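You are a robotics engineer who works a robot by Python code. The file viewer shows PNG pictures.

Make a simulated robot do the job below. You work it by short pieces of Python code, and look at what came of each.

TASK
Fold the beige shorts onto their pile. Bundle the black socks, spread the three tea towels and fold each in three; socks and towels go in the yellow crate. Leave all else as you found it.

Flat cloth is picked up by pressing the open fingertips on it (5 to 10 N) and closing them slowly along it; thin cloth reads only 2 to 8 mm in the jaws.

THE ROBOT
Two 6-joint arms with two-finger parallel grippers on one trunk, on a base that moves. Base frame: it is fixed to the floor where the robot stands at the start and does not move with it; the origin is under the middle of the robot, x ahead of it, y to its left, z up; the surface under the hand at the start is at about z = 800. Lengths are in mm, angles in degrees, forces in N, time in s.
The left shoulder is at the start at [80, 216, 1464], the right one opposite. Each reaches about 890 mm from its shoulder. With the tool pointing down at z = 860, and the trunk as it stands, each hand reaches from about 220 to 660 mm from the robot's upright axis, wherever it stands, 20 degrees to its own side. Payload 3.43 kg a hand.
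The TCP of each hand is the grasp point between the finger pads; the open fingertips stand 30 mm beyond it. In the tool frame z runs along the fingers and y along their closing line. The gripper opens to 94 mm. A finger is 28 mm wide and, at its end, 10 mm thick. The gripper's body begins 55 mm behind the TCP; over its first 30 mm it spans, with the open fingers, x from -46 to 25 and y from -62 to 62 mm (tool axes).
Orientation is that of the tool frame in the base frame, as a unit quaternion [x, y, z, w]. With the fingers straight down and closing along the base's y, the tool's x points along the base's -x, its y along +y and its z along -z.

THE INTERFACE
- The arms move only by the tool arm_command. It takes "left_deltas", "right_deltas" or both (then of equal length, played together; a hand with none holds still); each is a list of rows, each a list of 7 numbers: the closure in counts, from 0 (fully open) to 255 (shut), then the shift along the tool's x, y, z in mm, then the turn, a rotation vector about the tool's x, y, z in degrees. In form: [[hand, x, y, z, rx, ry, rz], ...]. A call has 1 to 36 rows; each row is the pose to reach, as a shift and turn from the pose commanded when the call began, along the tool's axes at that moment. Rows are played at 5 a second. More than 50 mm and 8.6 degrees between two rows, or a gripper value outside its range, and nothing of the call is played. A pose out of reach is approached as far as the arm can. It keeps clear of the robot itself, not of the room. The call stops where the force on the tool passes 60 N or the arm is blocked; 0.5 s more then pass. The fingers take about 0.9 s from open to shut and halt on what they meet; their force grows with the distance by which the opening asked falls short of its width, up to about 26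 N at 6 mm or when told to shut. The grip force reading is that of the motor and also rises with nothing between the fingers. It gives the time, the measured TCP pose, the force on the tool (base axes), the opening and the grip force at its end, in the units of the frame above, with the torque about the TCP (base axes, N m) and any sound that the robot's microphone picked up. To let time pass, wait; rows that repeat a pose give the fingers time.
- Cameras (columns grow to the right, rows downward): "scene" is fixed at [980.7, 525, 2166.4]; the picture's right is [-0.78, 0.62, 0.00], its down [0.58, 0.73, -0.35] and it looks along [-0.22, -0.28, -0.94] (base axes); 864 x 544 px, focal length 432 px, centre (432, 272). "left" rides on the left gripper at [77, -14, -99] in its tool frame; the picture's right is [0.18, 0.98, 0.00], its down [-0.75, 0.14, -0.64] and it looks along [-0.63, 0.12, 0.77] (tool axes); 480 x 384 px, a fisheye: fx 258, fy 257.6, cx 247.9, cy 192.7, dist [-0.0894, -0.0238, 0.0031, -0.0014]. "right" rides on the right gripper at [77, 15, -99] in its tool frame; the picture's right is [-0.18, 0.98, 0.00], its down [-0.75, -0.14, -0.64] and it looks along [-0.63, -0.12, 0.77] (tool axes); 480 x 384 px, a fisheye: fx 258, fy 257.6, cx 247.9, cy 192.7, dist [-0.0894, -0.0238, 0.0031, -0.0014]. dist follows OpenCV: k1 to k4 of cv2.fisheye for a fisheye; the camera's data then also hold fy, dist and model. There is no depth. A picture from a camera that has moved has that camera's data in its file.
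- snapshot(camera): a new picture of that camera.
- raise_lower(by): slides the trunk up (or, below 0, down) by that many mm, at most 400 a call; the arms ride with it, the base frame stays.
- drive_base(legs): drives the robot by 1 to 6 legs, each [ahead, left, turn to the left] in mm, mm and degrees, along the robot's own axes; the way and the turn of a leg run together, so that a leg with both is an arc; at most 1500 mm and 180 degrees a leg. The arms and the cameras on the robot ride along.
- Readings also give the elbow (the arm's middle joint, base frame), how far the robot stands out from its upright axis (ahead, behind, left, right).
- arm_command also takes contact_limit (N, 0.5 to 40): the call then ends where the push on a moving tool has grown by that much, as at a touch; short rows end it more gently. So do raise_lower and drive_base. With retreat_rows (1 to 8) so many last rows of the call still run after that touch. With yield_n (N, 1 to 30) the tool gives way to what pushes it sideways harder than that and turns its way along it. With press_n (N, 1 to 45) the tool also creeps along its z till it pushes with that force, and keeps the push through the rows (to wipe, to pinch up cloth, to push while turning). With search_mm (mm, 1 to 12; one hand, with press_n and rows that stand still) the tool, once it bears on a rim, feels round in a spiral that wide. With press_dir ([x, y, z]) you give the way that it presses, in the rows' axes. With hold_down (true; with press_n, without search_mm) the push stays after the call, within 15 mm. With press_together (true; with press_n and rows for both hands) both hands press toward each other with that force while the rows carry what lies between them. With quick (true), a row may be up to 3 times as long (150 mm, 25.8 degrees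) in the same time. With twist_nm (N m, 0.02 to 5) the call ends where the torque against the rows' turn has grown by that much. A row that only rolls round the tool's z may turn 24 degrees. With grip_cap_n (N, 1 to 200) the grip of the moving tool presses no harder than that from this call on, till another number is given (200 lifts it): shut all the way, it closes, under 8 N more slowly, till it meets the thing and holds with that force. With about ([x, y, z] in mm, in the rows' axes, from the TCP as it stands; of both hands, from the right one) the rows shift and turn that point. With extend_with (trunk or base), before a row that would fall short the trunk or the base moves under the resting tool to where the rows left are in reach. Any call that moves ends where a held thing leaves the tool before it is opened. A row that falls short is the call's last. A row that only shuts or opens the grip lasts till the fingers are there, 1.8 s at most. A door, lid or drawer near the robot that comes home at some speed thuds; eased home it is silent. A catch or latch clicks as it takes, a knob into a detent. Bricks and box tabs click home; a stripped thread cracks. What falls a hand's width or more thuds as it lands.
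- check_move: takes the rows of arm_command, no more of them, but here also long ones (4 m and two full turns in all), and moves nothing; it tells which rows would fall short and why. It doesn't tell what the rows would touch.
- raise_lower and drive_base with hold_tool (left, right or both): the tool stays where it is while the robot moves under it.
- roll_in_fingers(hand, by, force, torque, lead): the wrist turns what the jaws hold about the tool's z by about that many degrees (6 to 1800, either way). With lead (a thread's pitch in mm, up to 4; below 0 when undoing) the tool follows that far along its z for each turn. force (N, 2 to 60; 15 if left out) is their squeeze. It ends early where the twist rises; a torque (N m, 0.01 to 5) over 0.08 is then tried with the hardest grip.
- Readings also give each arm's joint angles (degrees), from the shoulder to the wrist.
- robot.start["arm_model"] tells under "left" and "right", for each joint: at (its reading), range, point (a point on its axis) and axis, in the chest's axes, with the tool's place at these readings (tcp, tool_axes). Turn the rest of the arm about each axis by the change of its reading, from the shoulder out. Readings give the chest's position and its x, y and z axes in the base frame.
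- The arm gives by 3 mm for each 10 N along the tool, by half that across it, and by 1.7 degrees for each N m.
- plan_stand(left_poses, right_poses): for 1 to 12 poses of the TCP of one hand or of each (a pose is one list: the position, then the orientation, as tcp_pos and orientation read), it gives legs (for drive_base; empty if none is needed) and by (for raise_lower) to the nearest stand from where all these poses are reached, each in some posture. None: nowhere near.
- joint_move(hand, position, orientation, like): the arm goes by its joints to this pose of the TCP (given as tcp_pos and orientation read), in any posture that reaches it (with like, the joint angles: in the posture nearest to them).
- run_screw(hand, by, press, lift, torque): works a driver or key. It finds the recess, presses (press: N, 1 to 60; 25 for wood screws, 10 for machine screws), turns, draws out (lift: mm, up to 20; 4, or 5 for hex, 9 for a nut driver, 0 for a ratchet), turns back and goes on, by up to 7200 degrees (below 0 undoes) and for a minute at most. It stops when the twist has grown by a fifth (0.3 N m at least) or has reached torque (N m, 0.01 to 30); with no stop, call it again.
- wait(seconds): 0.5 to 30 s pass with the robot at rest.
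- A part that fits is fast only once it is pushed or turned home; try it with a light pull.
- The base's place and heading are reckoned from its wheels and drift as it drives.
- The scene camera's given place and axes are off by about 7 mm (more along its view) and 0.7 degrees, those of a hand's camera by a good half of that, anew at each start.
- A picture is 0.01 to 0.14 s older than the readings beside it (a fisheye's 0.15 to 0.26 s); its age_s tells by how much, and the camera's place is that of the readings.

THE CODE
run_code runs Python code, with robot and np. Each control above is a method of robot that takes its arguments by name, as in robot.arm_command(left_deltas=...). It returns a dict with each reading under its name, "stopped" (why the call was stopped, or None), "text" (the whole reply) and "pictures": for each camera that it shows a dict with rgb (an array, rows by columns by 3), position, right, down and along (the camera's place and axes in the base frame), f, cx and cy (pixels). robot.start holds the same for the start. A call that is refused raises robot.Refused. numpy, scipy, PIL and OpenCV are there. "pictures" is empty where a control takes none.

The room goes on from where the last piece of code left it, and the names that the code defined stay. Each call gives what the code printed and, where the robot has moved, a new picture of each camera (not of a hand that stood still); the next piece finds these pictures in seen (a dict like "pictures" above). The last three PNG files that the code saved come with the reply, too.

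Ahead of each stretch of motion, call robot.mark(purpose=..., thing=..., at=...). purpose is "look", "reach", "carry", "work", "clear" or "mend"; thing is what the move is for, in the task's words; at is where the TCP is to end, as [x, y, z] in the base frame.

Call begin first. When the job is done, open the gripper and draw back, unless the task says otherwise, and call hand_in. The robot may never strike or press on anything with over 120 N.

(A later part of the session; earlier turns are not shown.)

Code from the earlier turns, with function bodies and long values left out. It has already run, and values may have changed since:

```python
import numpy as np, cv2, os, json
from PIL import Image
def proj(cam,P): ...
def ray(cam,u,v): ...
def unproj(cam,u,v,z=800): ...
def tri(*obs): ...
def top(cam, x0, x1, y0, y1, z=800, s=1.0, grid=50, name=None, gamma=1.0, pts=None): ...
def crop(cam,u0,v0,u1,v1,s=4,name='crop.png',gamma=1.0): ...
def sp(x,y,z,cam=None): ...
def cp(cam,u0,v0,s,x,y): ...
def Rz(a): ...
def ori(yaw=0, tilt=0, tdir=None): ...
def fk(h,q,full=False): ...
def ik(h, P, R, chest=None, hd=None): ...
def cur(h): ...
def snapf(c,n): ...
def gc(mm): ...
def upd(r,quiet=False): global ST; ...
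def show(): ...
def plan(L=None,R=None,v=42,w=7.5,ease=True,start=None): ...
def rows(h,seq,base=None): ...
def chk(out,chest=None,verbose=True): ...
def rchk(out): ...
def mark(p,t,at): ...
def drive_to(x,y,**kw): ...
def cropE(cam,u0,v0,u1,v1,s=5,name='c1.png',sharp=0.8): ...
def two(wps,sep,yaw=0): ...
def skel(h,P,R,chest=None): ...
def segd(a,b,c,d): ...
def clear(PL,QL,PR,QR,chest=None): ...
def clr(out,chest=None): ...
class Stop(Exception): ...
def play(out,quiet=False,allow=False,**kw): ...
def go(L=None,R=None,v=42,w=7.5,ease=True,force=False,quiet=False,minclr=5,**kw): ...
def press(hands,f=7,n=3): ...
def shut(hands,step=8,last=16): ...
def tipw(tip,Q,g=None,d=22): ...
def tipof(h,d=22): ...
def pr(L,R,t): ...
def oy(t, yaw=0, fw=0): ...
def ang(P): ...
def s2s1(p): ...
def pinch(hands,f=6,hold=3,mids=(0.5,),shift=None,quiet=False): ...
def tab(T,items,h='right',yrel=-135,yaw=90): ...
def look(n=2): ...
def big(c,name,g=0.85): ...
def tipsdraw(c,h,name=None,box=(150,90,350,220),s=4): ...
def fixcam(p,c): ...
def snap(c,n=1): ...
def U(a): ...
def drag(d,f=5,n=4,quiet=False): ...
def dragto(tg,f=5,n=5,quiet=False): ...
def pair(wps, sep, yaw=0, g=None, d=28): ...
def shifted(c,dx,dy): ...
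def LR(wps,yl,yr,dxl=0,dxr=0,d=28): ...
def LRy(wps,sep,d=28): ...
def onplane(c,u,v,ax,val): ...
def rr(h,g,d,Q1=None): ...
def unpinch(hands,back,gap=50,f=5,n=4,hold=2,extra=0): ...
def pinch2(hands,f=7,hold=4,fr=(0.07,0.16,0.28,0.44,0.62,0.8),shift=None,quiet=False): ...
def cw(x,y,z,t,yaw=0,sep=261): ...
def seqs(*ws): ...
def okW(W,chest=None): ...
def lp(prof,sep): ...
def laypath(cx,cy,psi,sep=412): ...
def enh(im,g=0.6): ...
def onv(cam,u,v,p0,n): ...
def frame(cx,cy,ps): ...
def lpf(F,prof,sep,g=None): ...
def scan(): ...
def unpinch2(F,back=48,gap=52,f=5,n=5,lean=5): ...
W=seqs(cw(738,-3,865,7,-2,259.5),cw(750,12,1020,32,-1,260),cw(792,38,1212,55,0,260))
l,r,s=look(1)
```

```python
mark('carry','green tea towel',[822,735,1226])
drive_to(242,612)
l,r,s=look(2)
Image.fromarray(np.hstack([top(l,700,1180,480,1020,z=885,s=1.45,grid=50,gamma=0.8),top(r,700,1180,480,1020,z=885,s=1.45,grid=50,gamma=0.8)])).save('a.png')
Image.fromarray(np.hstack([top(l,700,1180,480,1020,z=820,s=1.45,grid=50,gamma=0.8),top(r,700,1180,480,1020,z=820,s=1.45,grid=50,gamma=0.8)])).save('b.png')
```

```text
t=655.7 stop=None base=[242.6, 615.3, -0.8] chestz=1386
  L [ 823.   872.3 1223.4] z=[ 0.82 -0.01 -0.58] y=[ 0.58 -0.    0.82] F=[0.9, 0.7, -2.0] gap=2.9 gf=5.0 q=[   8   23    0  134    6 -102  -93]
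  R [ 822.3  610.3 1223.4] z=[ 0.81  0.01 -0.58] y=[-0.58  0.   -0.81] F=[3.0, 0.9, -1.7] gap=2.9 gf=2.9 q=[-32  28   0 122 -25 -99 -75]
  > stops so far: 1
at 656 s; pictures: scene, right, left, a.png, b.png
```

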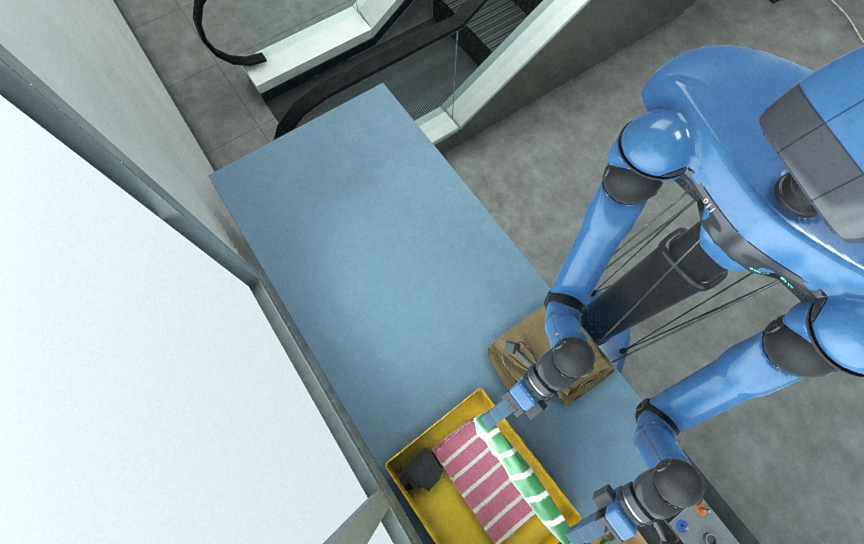

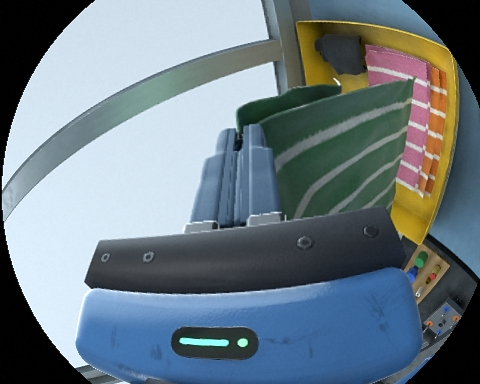

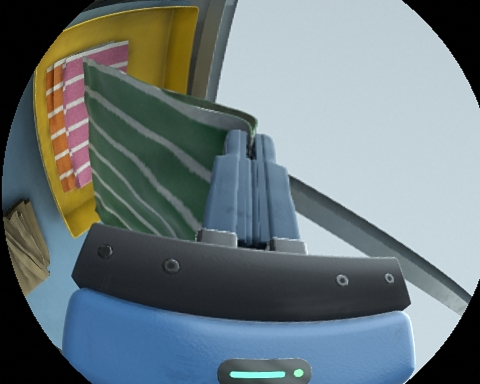

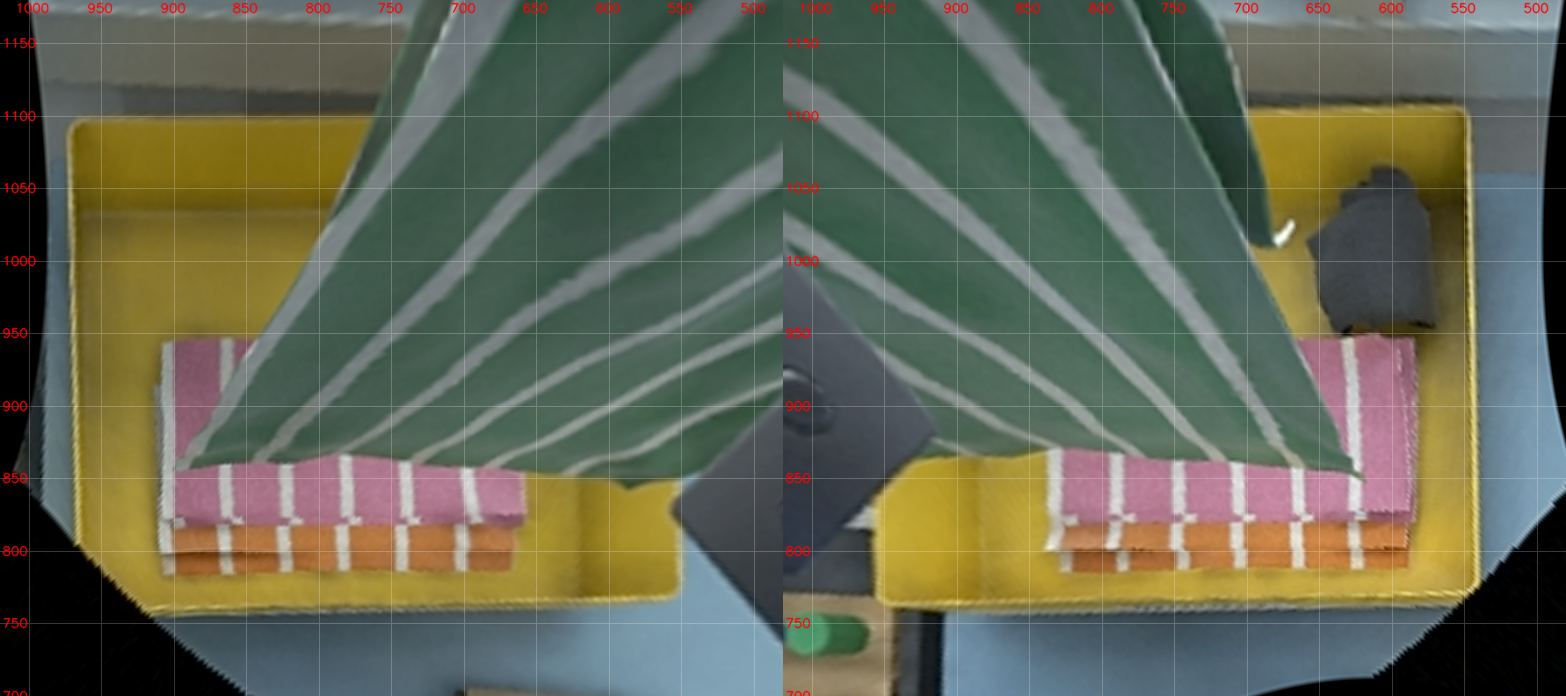

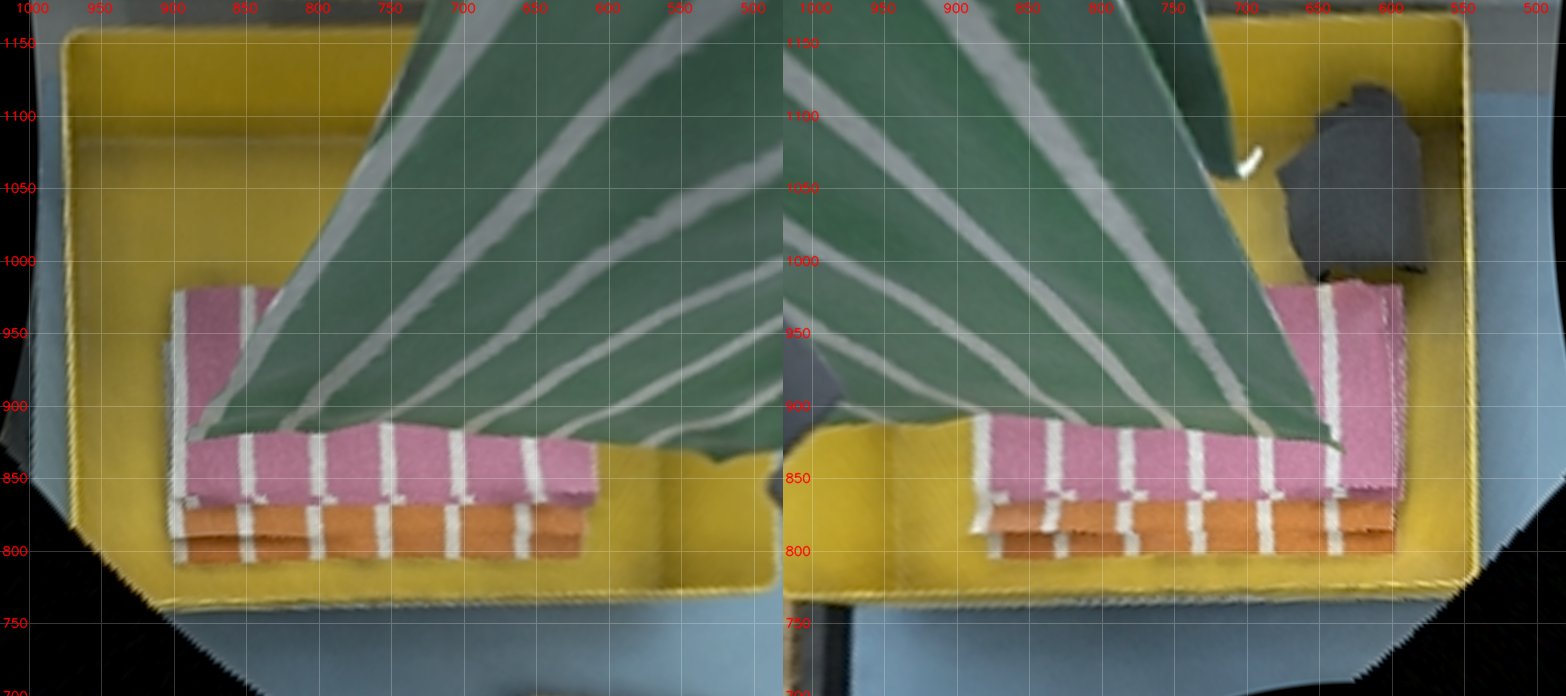

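```python
xe=820; yc=749
mark('work','fold green tea towel',[xe+140,yc,990])
W=pair([(xe+6,yc-2,1172,51),(xe-2,yc,1140,48),(xe+1,yc,1114,45),(xe+16,yc,1099,44),(xe+45,yc,1079,42),(xe+102,yc,1026,37),(xe+146,yc,975,30)],260)
go(**W,v=[30,22,16,16,20,28,28],quiet=True)
show()
l,r,s=look(2)
Image.fromarray(np.hstack([top(l,740,1120,540,960,z=826,s=1.85,grid=20,gamma=0.8),top(r,740,1120,540,960,z=826,s=1.85,grid=20,gamma=0.8)])).save('a.png')
Image.fromarray(np.hstack([cv2.resize(enh(l['rgb'],.8),None,fx=1.7,fy=1.7,interpolation=cv2.INTER_CUBIC),cv2.resize(enh(r['rgb'],.8),None,fx=1.7,fy=1.7,interpolation=cv2.INTER_CUBIC)])).save('b.png')
```

```text
t=659.2 stop=None base=[242.6, 615.2, -0.8] chestz=1386
  L [951.7 878.2 999.9] z=[ 0.5   0.   -0.86] y=[ 0.86 -0.    0.5 ] F=[-0.1, -0.1, -2.1] gap=2.9 gf=4.5 q=[  6  31   0  81   3 -82 -95]
  R [951.5 617.5 998.8] z=[ 0.5  -0.   -0.87] y=[-0.87  0.   -0.5 ] F=[-0.1, 0.5, -0.6] gap=2.9 gf=3.0 q=[-23  39   0  66 -11 -78 -68]
  > left joints allow a turn about the tool's z of: [70.0, -260.0] | right joints allow a turn about the tool's z of: [240.0, -100.0] | stops so far: 1
at 660 s; pictures: scene, right, left, a.png, b.png
```

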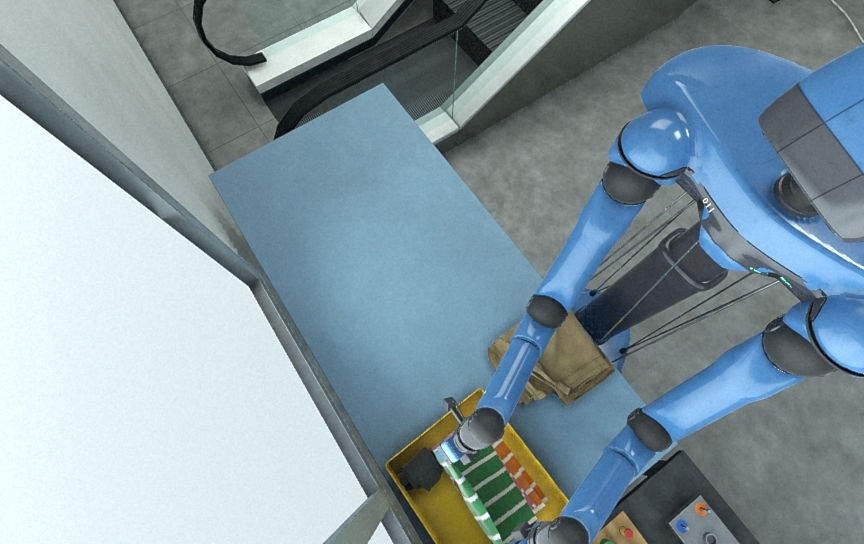

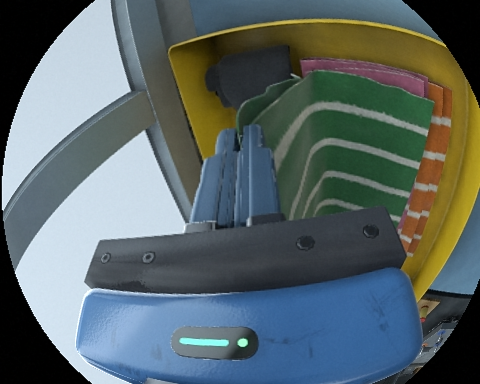

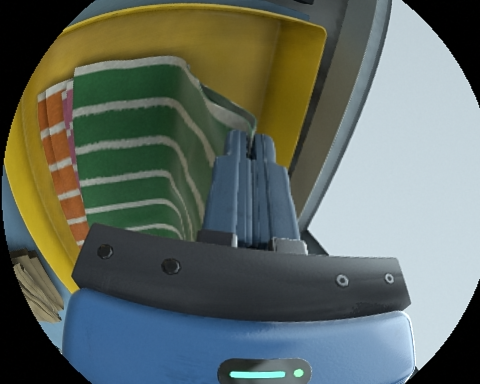

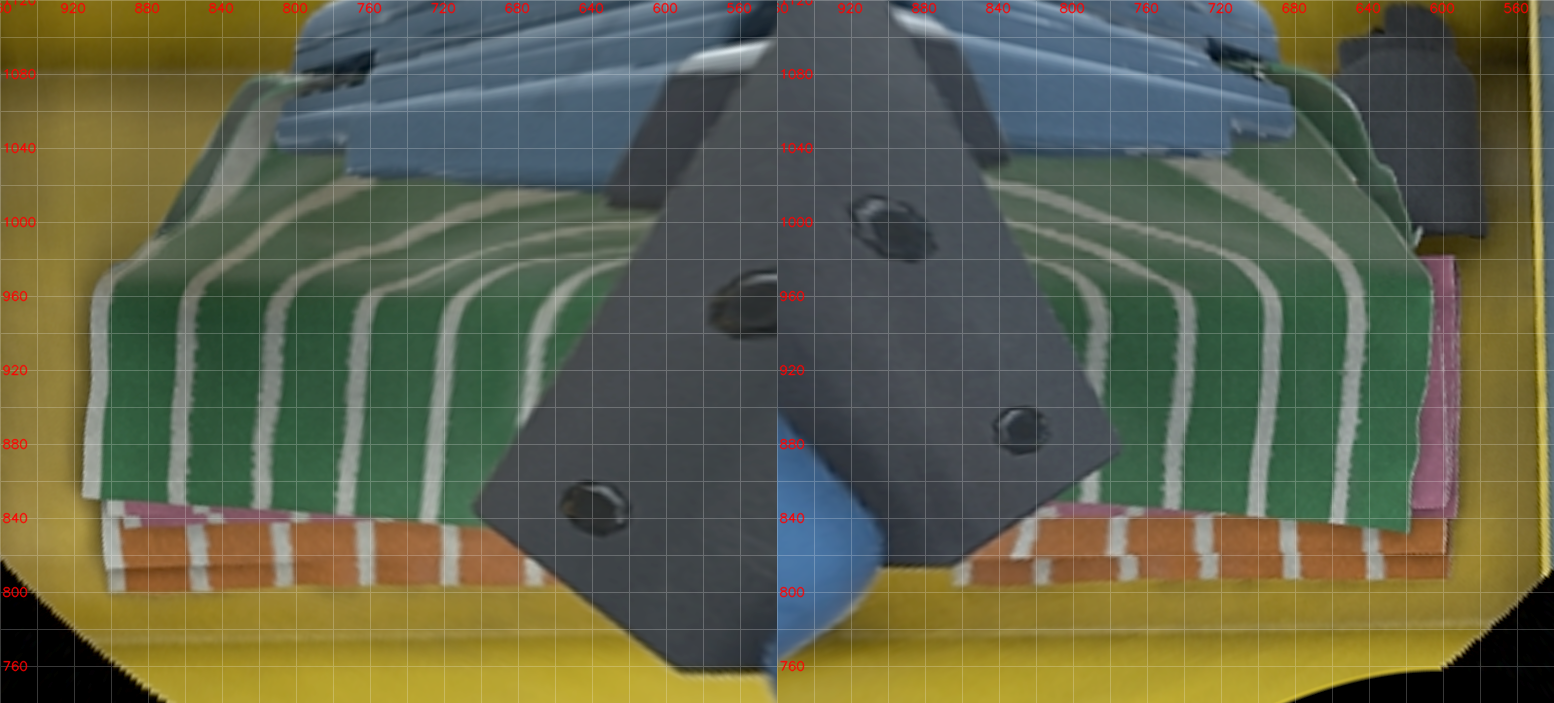

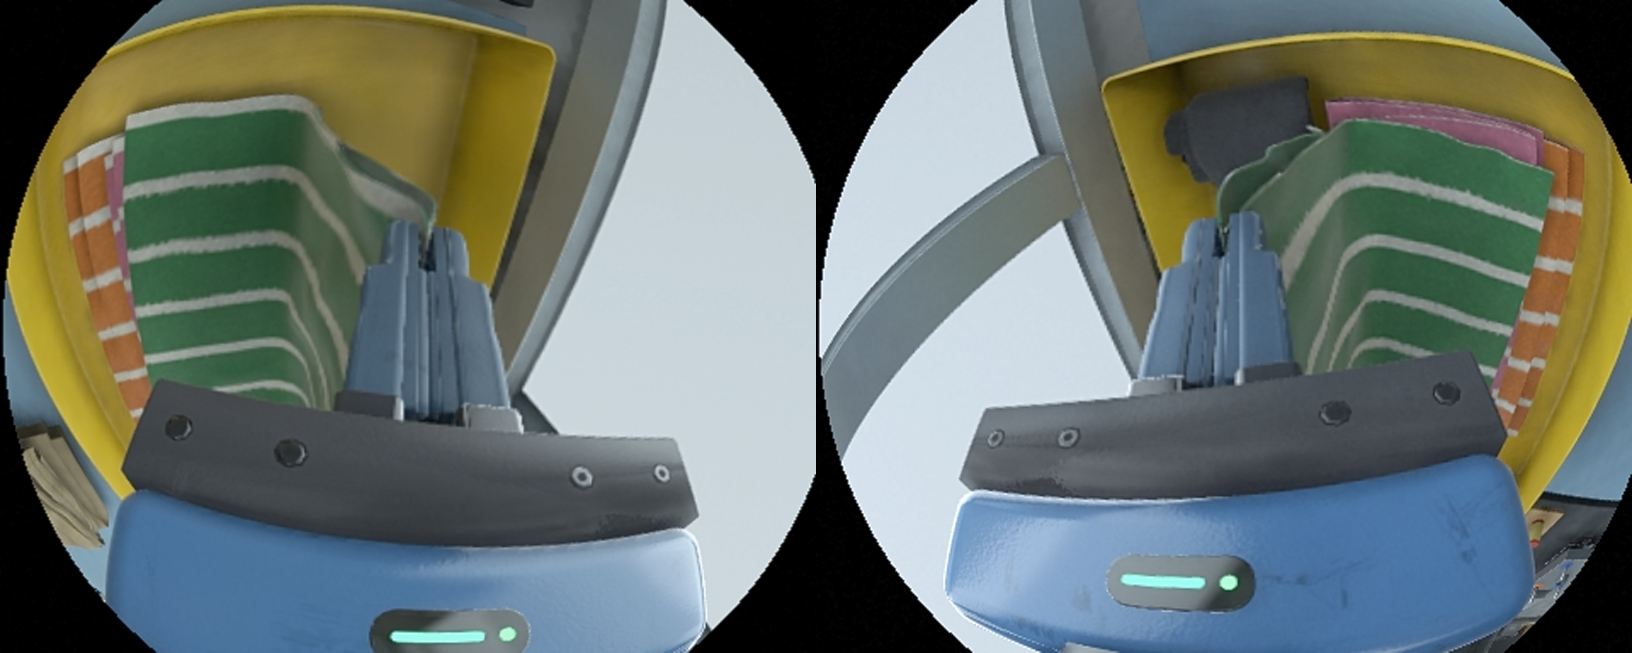

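```python
W=seqs(cw(979,754,958,27,-2.5,260),cw(958,758,925,22,-3.5,260),cw(914,761,880,15,-3.5,260),cw(866,764,845,9,-3.5,260))
go(**W,v=[16,22,26,22],quiet=True)
show()
l,r,s=look(2)
Image.fromarray(np.hstack([top(l,740,1120,540,960,z=830,s=1.85,grid=20,gamma=0.8),top(r,740,1120,540,960,z=830,s=1.85,grid=20,gamma=0.8)])).save('a.png')
Image.fromarray(np.hstack([cv2.resize(enh(l['rgb'],.8),None,fx=1.7,fy=1.7,interpolation=cv2.INTER_CUBIC),cv2.resize(enh(r['rgb'],.8),None,fx=1.7,fy=1.7,interpolation=cv2.INTER_CUBIC)])).save('b.png')
```

```text
t=663.0 stop=None base=[242.6, 615.2, -0.8] chestz=1386
  L [869.  892.7 873.3] z=[ 0.15 -0.01 -0.99] y=[ 0.99 -0.06  0.15] F=[0.9, 0.3, -0.7] gap=2.9 gf=5.5 q=[   8   27    0   68    2  -87 -100]
  R [854.5 633.7 873.8] z=[ 0.15 -0.01 -0.99] y=[-0.99  0.06 -0.15] F=[-0.2, -0.1, -0.9] gap=2.9 gf=3.0 q=[-26  35   0  55  -4 -83 -61]
  > left joints allow a turn about the tool's z of: [70.0, -270.0] | right joints allow a turn about the tool's z of: [230.0, -110.0] | stops so far: 1
at 663 s; pictures: scene, right, left, a.png, b.png
```

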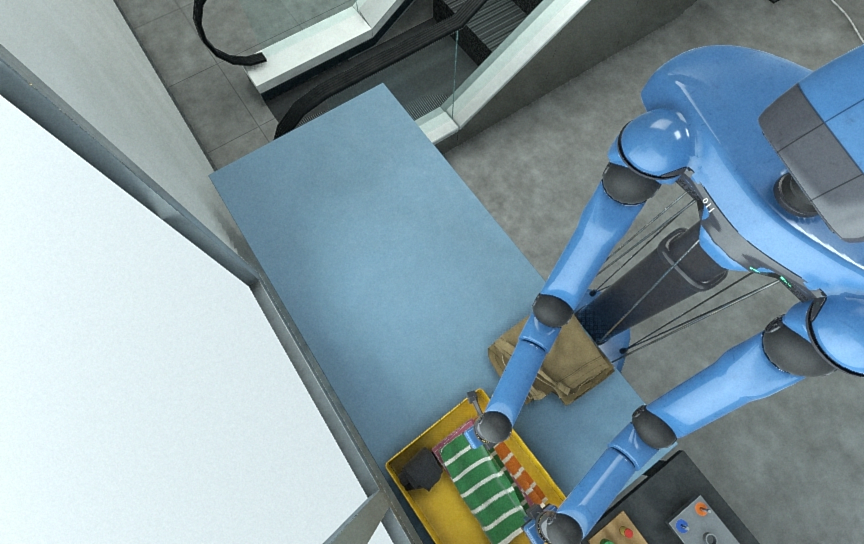

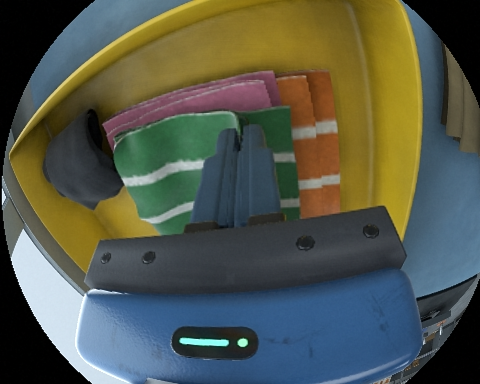

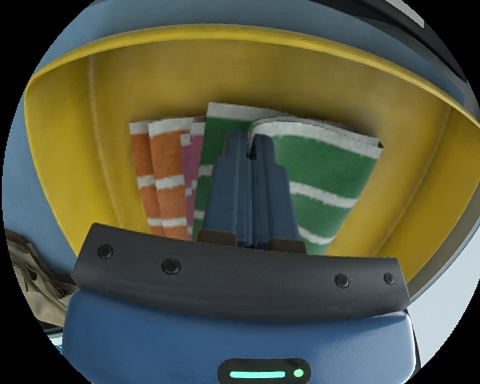

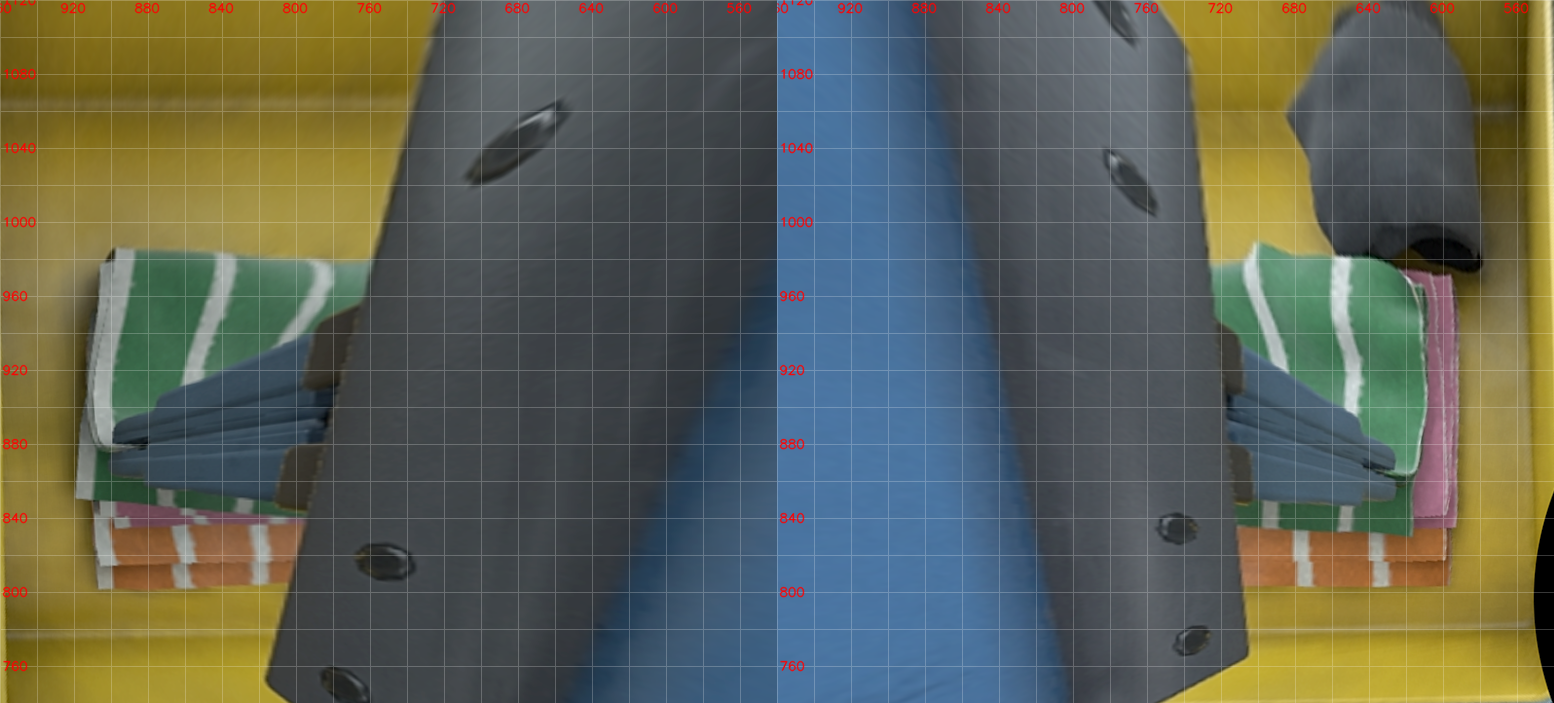

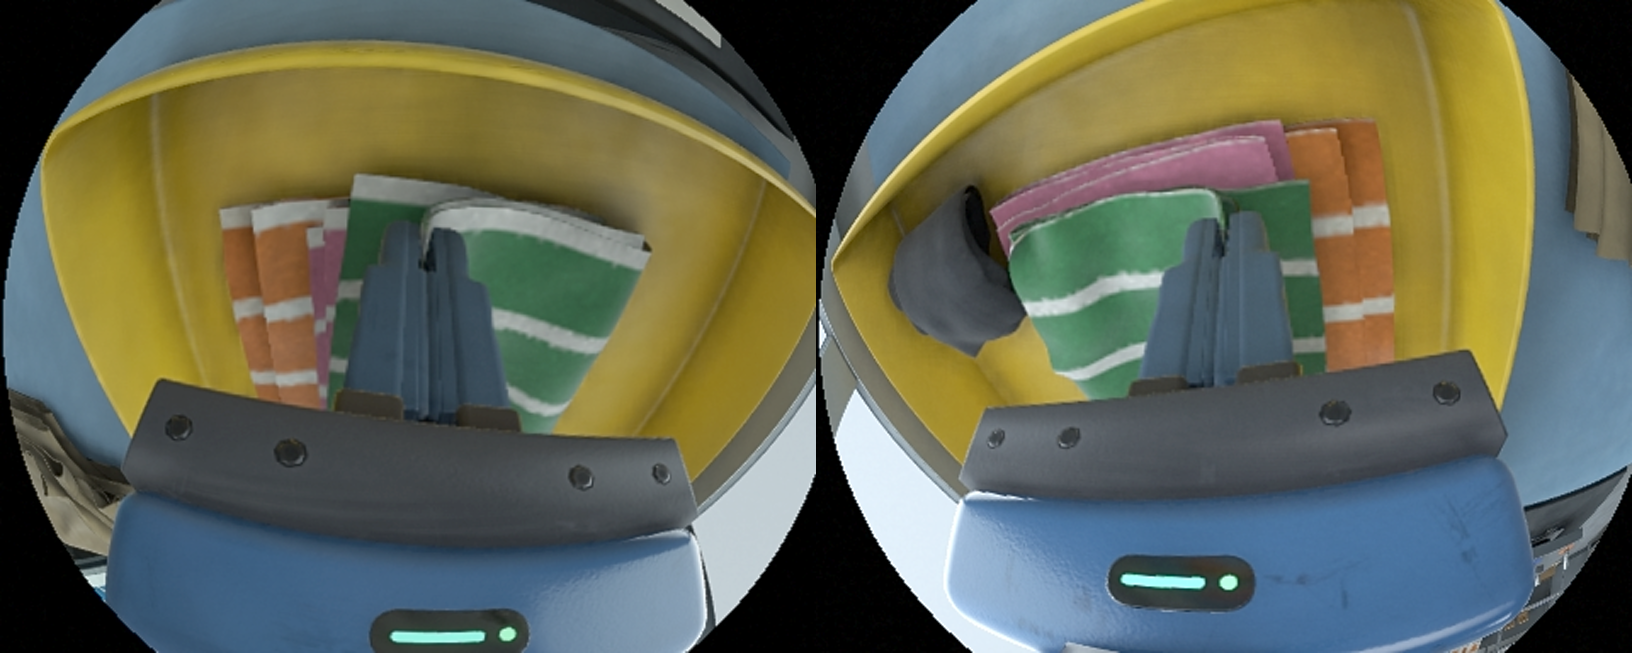

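```python
mark('clear','green tea towel',[790,760,1030])
W=pair([(863,764,842,8,260,18),(852,765,844,7,260,32),(844,765,859,6,260,36),(841,765,918,12,260,44),(806,760,1005,28,260,60)],260,-3.5)
go(**W,v=[14,14,18,36,40],quiet=True)
show()
l,r,s=look(3)
Image.fromarray(np.hstack([top(l,740,1120,540,960,z=830,s=1.85,grid=20,gamma=0.8),top(r,740,1120,540,960,z=830,s=1.85,grid=20,gamma=0.8)])).save('a.png')
Image.fromarray(cv2.resize(s['rgb'][380:544,370:600],None,fx=5,fy=5,interpolation=cv2.INTER_CUBIC)).save('b.png')
Image.fromarray(np.hstack([cv2.resize(enh(l['rgb'][:260,60:400],.8),None,fx=2.35,fy=2.35,interpolation=cv2.INTER_CUBIC),cv2.resize(enh(r['rgb'][:260,70:410],.8),None,fx=2.35,fy=2.35,interpolation=cv2.INTER_CUBIC)])).save('c.png')
```

```text
t=665.9 stop=None base=[242.6, 615.2, -0.8] chestz=1386
  L [ 799.7  890.2 1029.5] z=[ 0.47 -0.02 -0.88] y=[ 0.88 -0.05  0.47] F=[-0.4, 1.5, -0.5] gap=60.1 gf=0.0 q=[  10   12    0  116    6 -101 -100]
  R [ 783.7  630.2 1029.8] z=[ 0.47 -0.03 -0.88] y=[-0.88  0.06 -0.47] F=[2.1, -0.4, -1.0] gap=60.6 gf=0.0 q=[ -33   20    0  106  -16 -101  -60]
  > left joints allow a turn about the tool's z of: [70.0, -270.0] | right joints allow a turn about the tool's z of: [230.0, -110.0] | stops so far: 1
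at 666 s; pictures: scene, right, left, a.png, b.png, c.png
```

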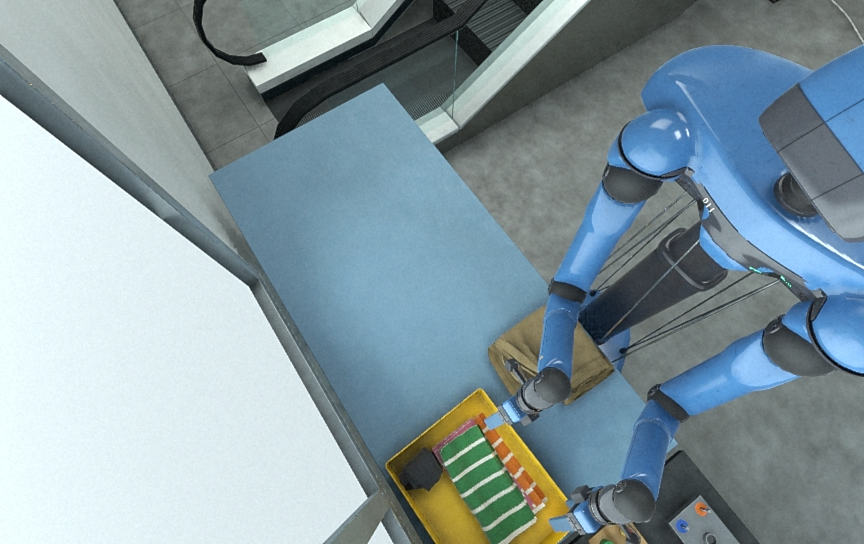

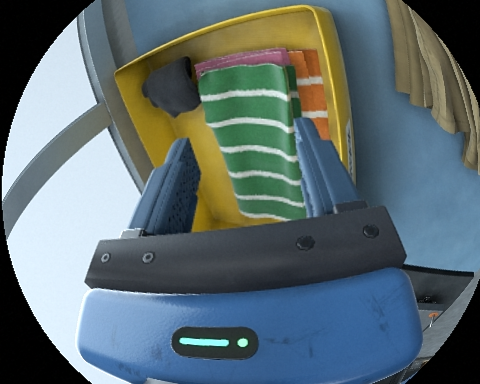

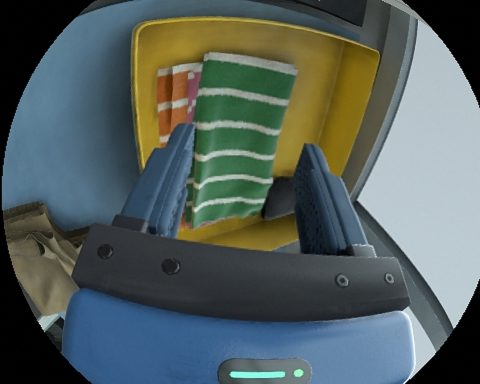

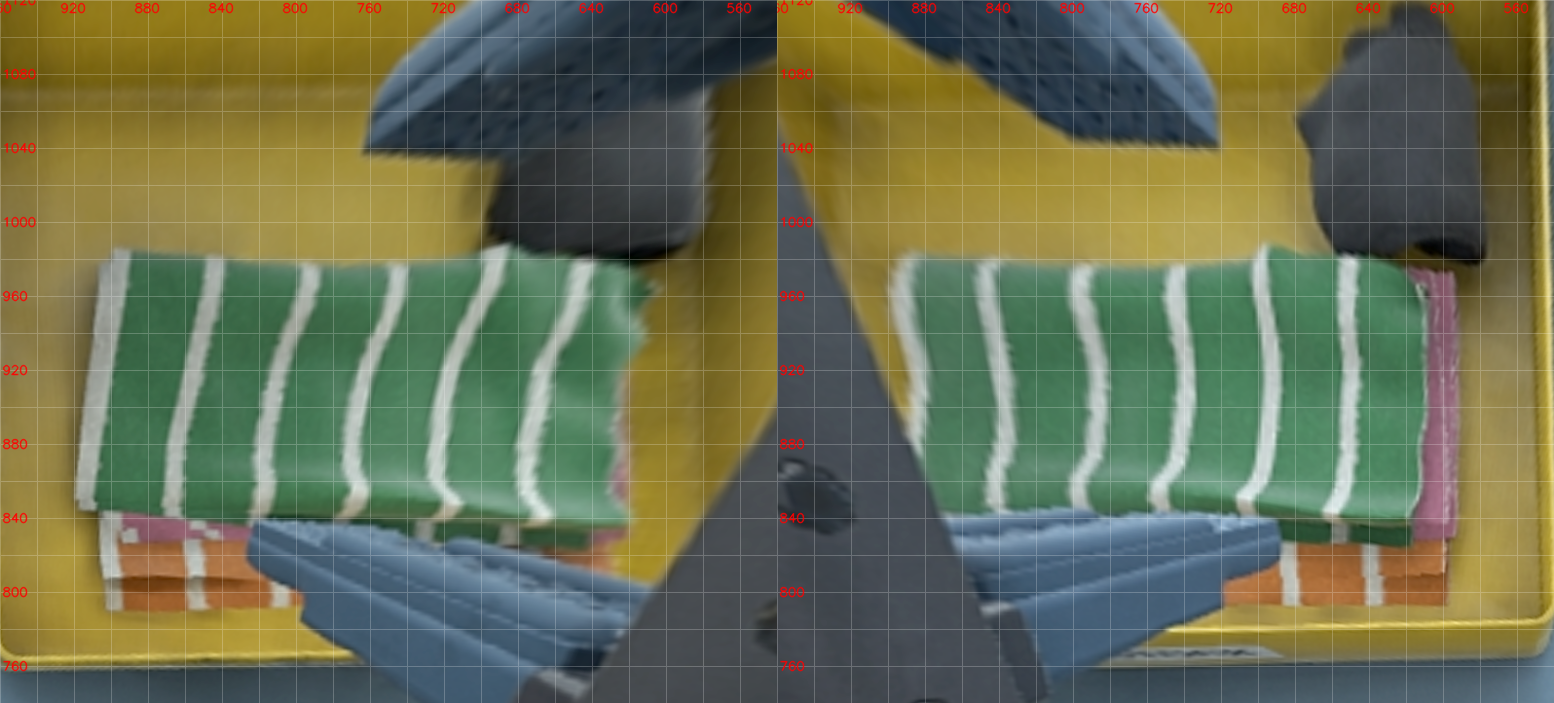

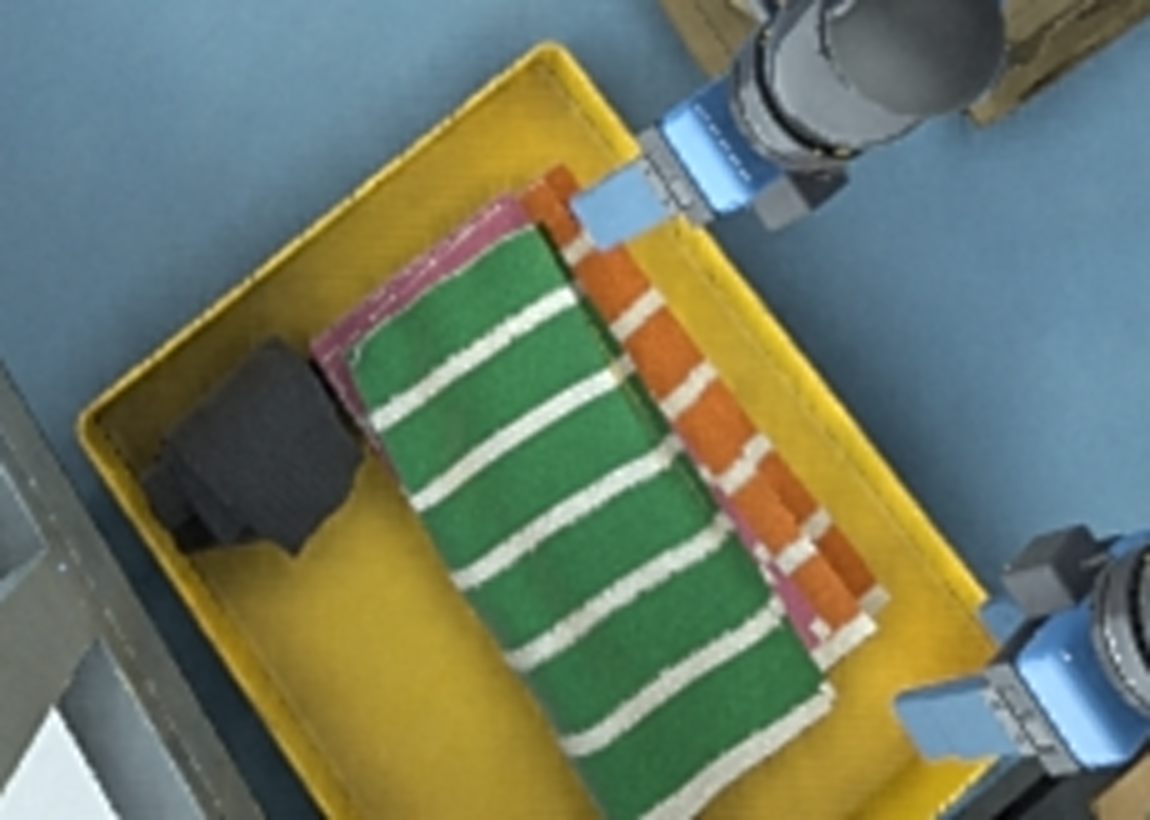

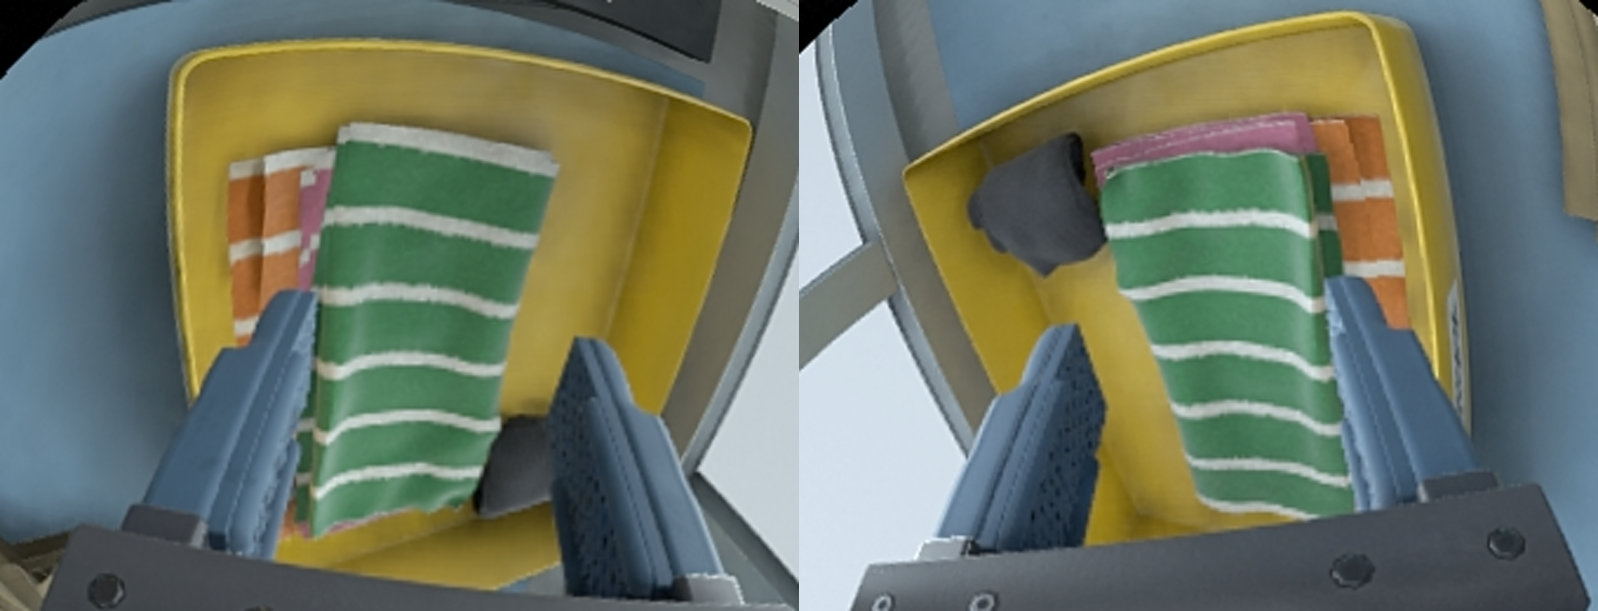

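```python
s0=robot.start['pictures']['scene']; s1=snap('scene',6)
Image.fromarray(np.vstack([cv2.resize(s0['rgb'],None,fx=1.35,fy=1.35,interpolation=cv2.INTER_CUBIC),cv2.resize(s1['rgb'],None,fx=1.35,fy=1.35,interpolation=cv2.INTER_CUBIC)])).save('a.png')
Image.fromarray(np.hstack([cv2.resize(x['rgb'][270:544,370:780],None,fx=2,fy=2,interpolation=cv2.INTER_CUBIC) for x in (s0,s1)])).save('b.png')
# height of the green fold from the two hand cameras
for nm,(yl,yr) in (('stripe3 near fold',(0,0)),): pass
```

```text
at 666 s; pictures: a.png, b.png
```

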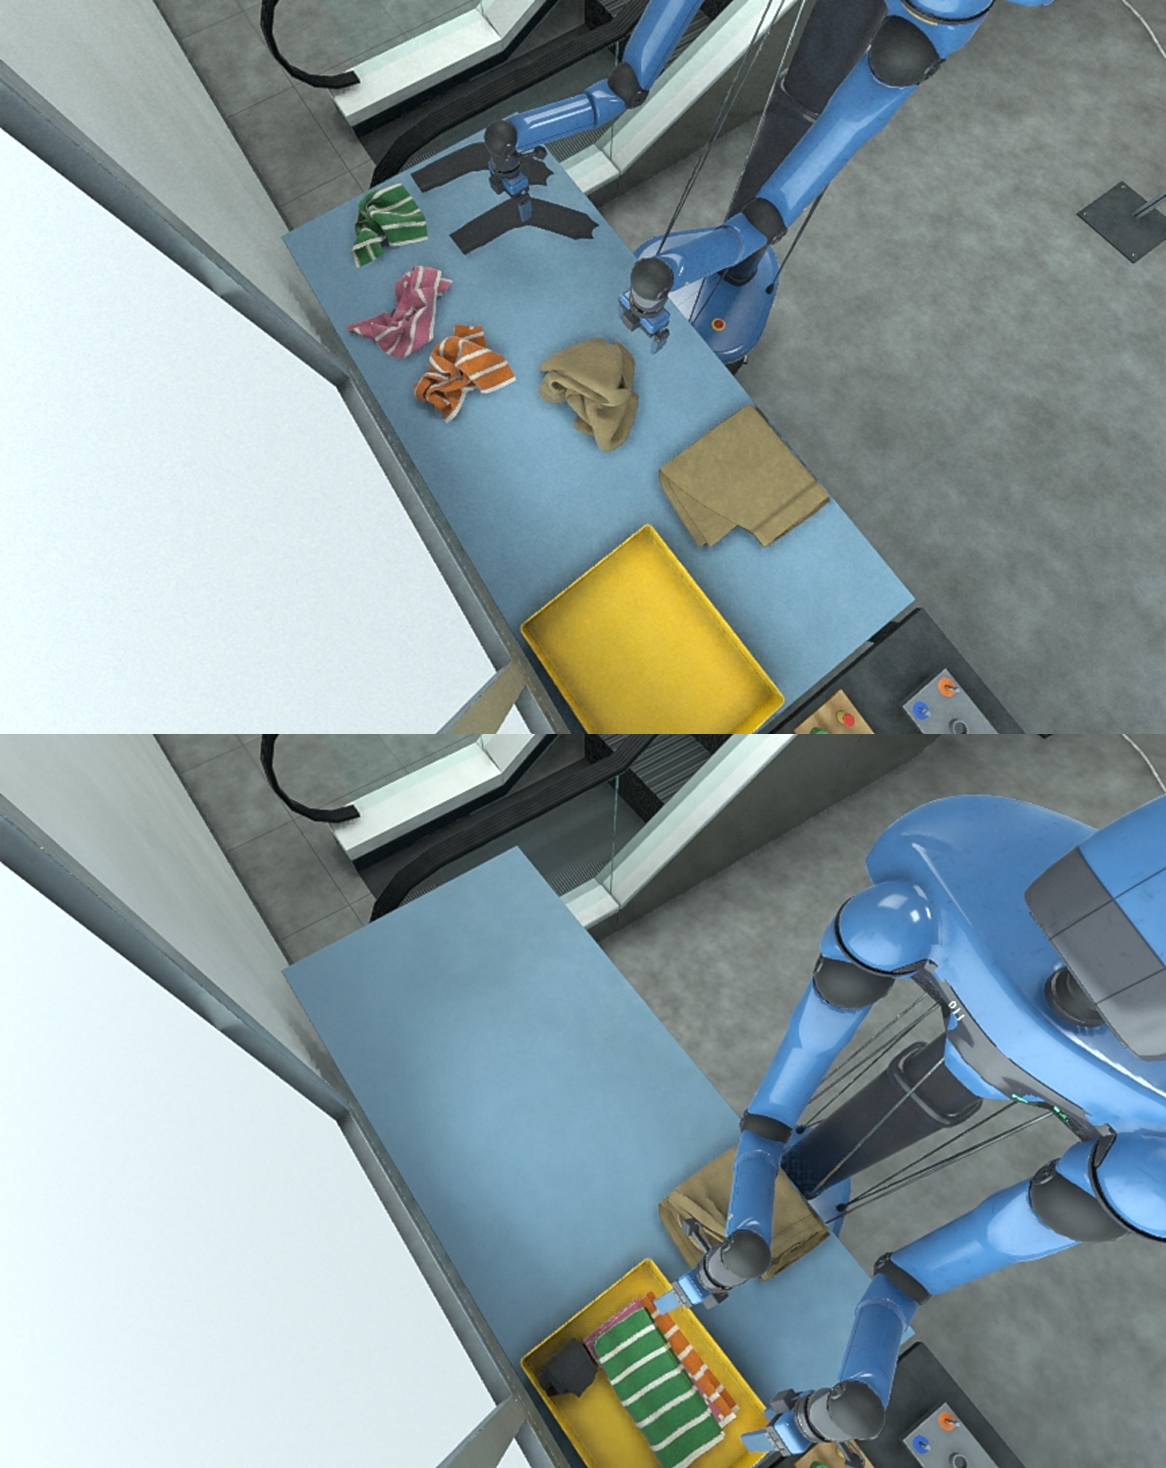

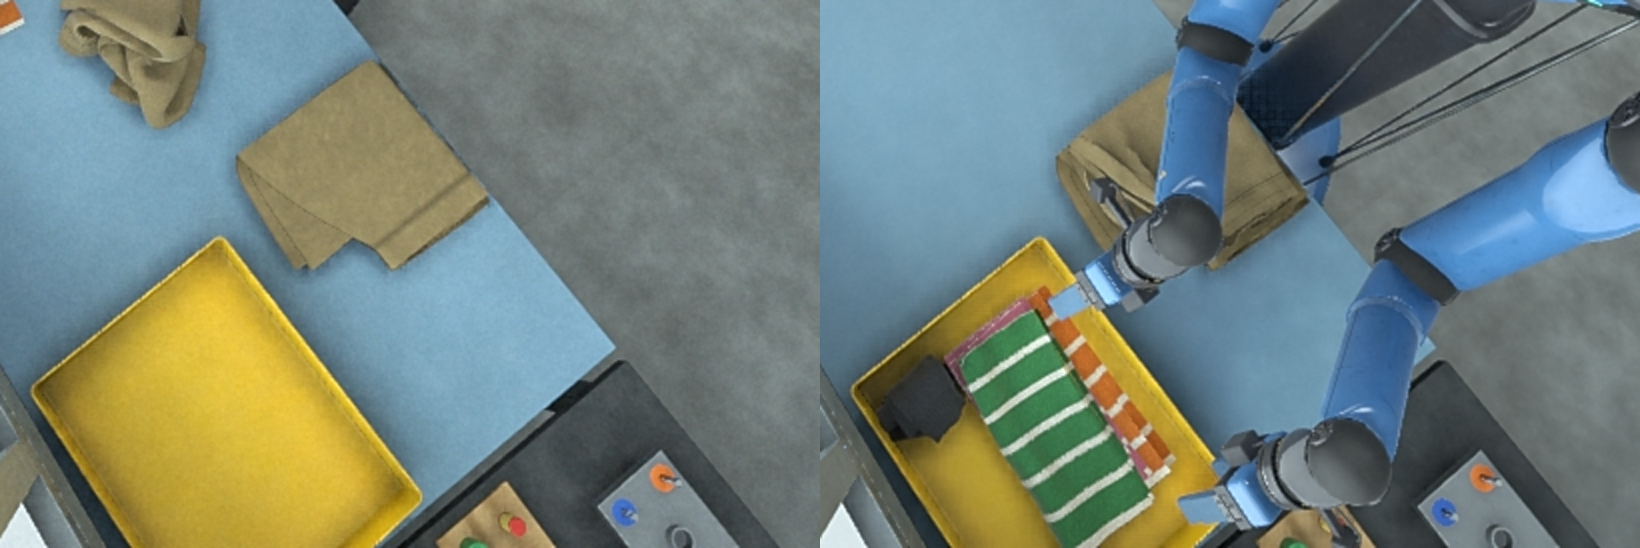

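```python
mark('clear','yellow crate and pile of shorts',[440,765,1030])
upd(robot.drive_base(legs=[[-350.,0.,0.]]))
s1=snap('scene',6)
Image.fromarray(cv2.resize(s1['rgb'][270:544,360:720],None,fx=3.6,fy=3.6,interpolation=cv2.INTER_CUBIC)).save('b.png')
```

```text
t=668.7 stop=None base=[-106.1, 620.7, -0.4] chestz=1386
  L [ 452.3  895.1 1029.8] z=[ 0.47 -0.02 -0.88] y=[ 0.88 -0.05  0.47] F=[-0.2, 1.6, 0.5] gap=60.1 gf=0.1 q=[  10   13    0  116    6 -101 -100]
  R [ 437.6  635.4 1029.7] z=[ 0.47 -0.03 -0.88] y=[-0.88  0.05 -0.47] F=[1.6, -1.1, -0.4] gap=60.6 gf=0.0 q=[ -33   20    0  106  -16 -101  -60]
  > stops so far: 1
at 669 s; pictures: scene, right, left, b.png
```

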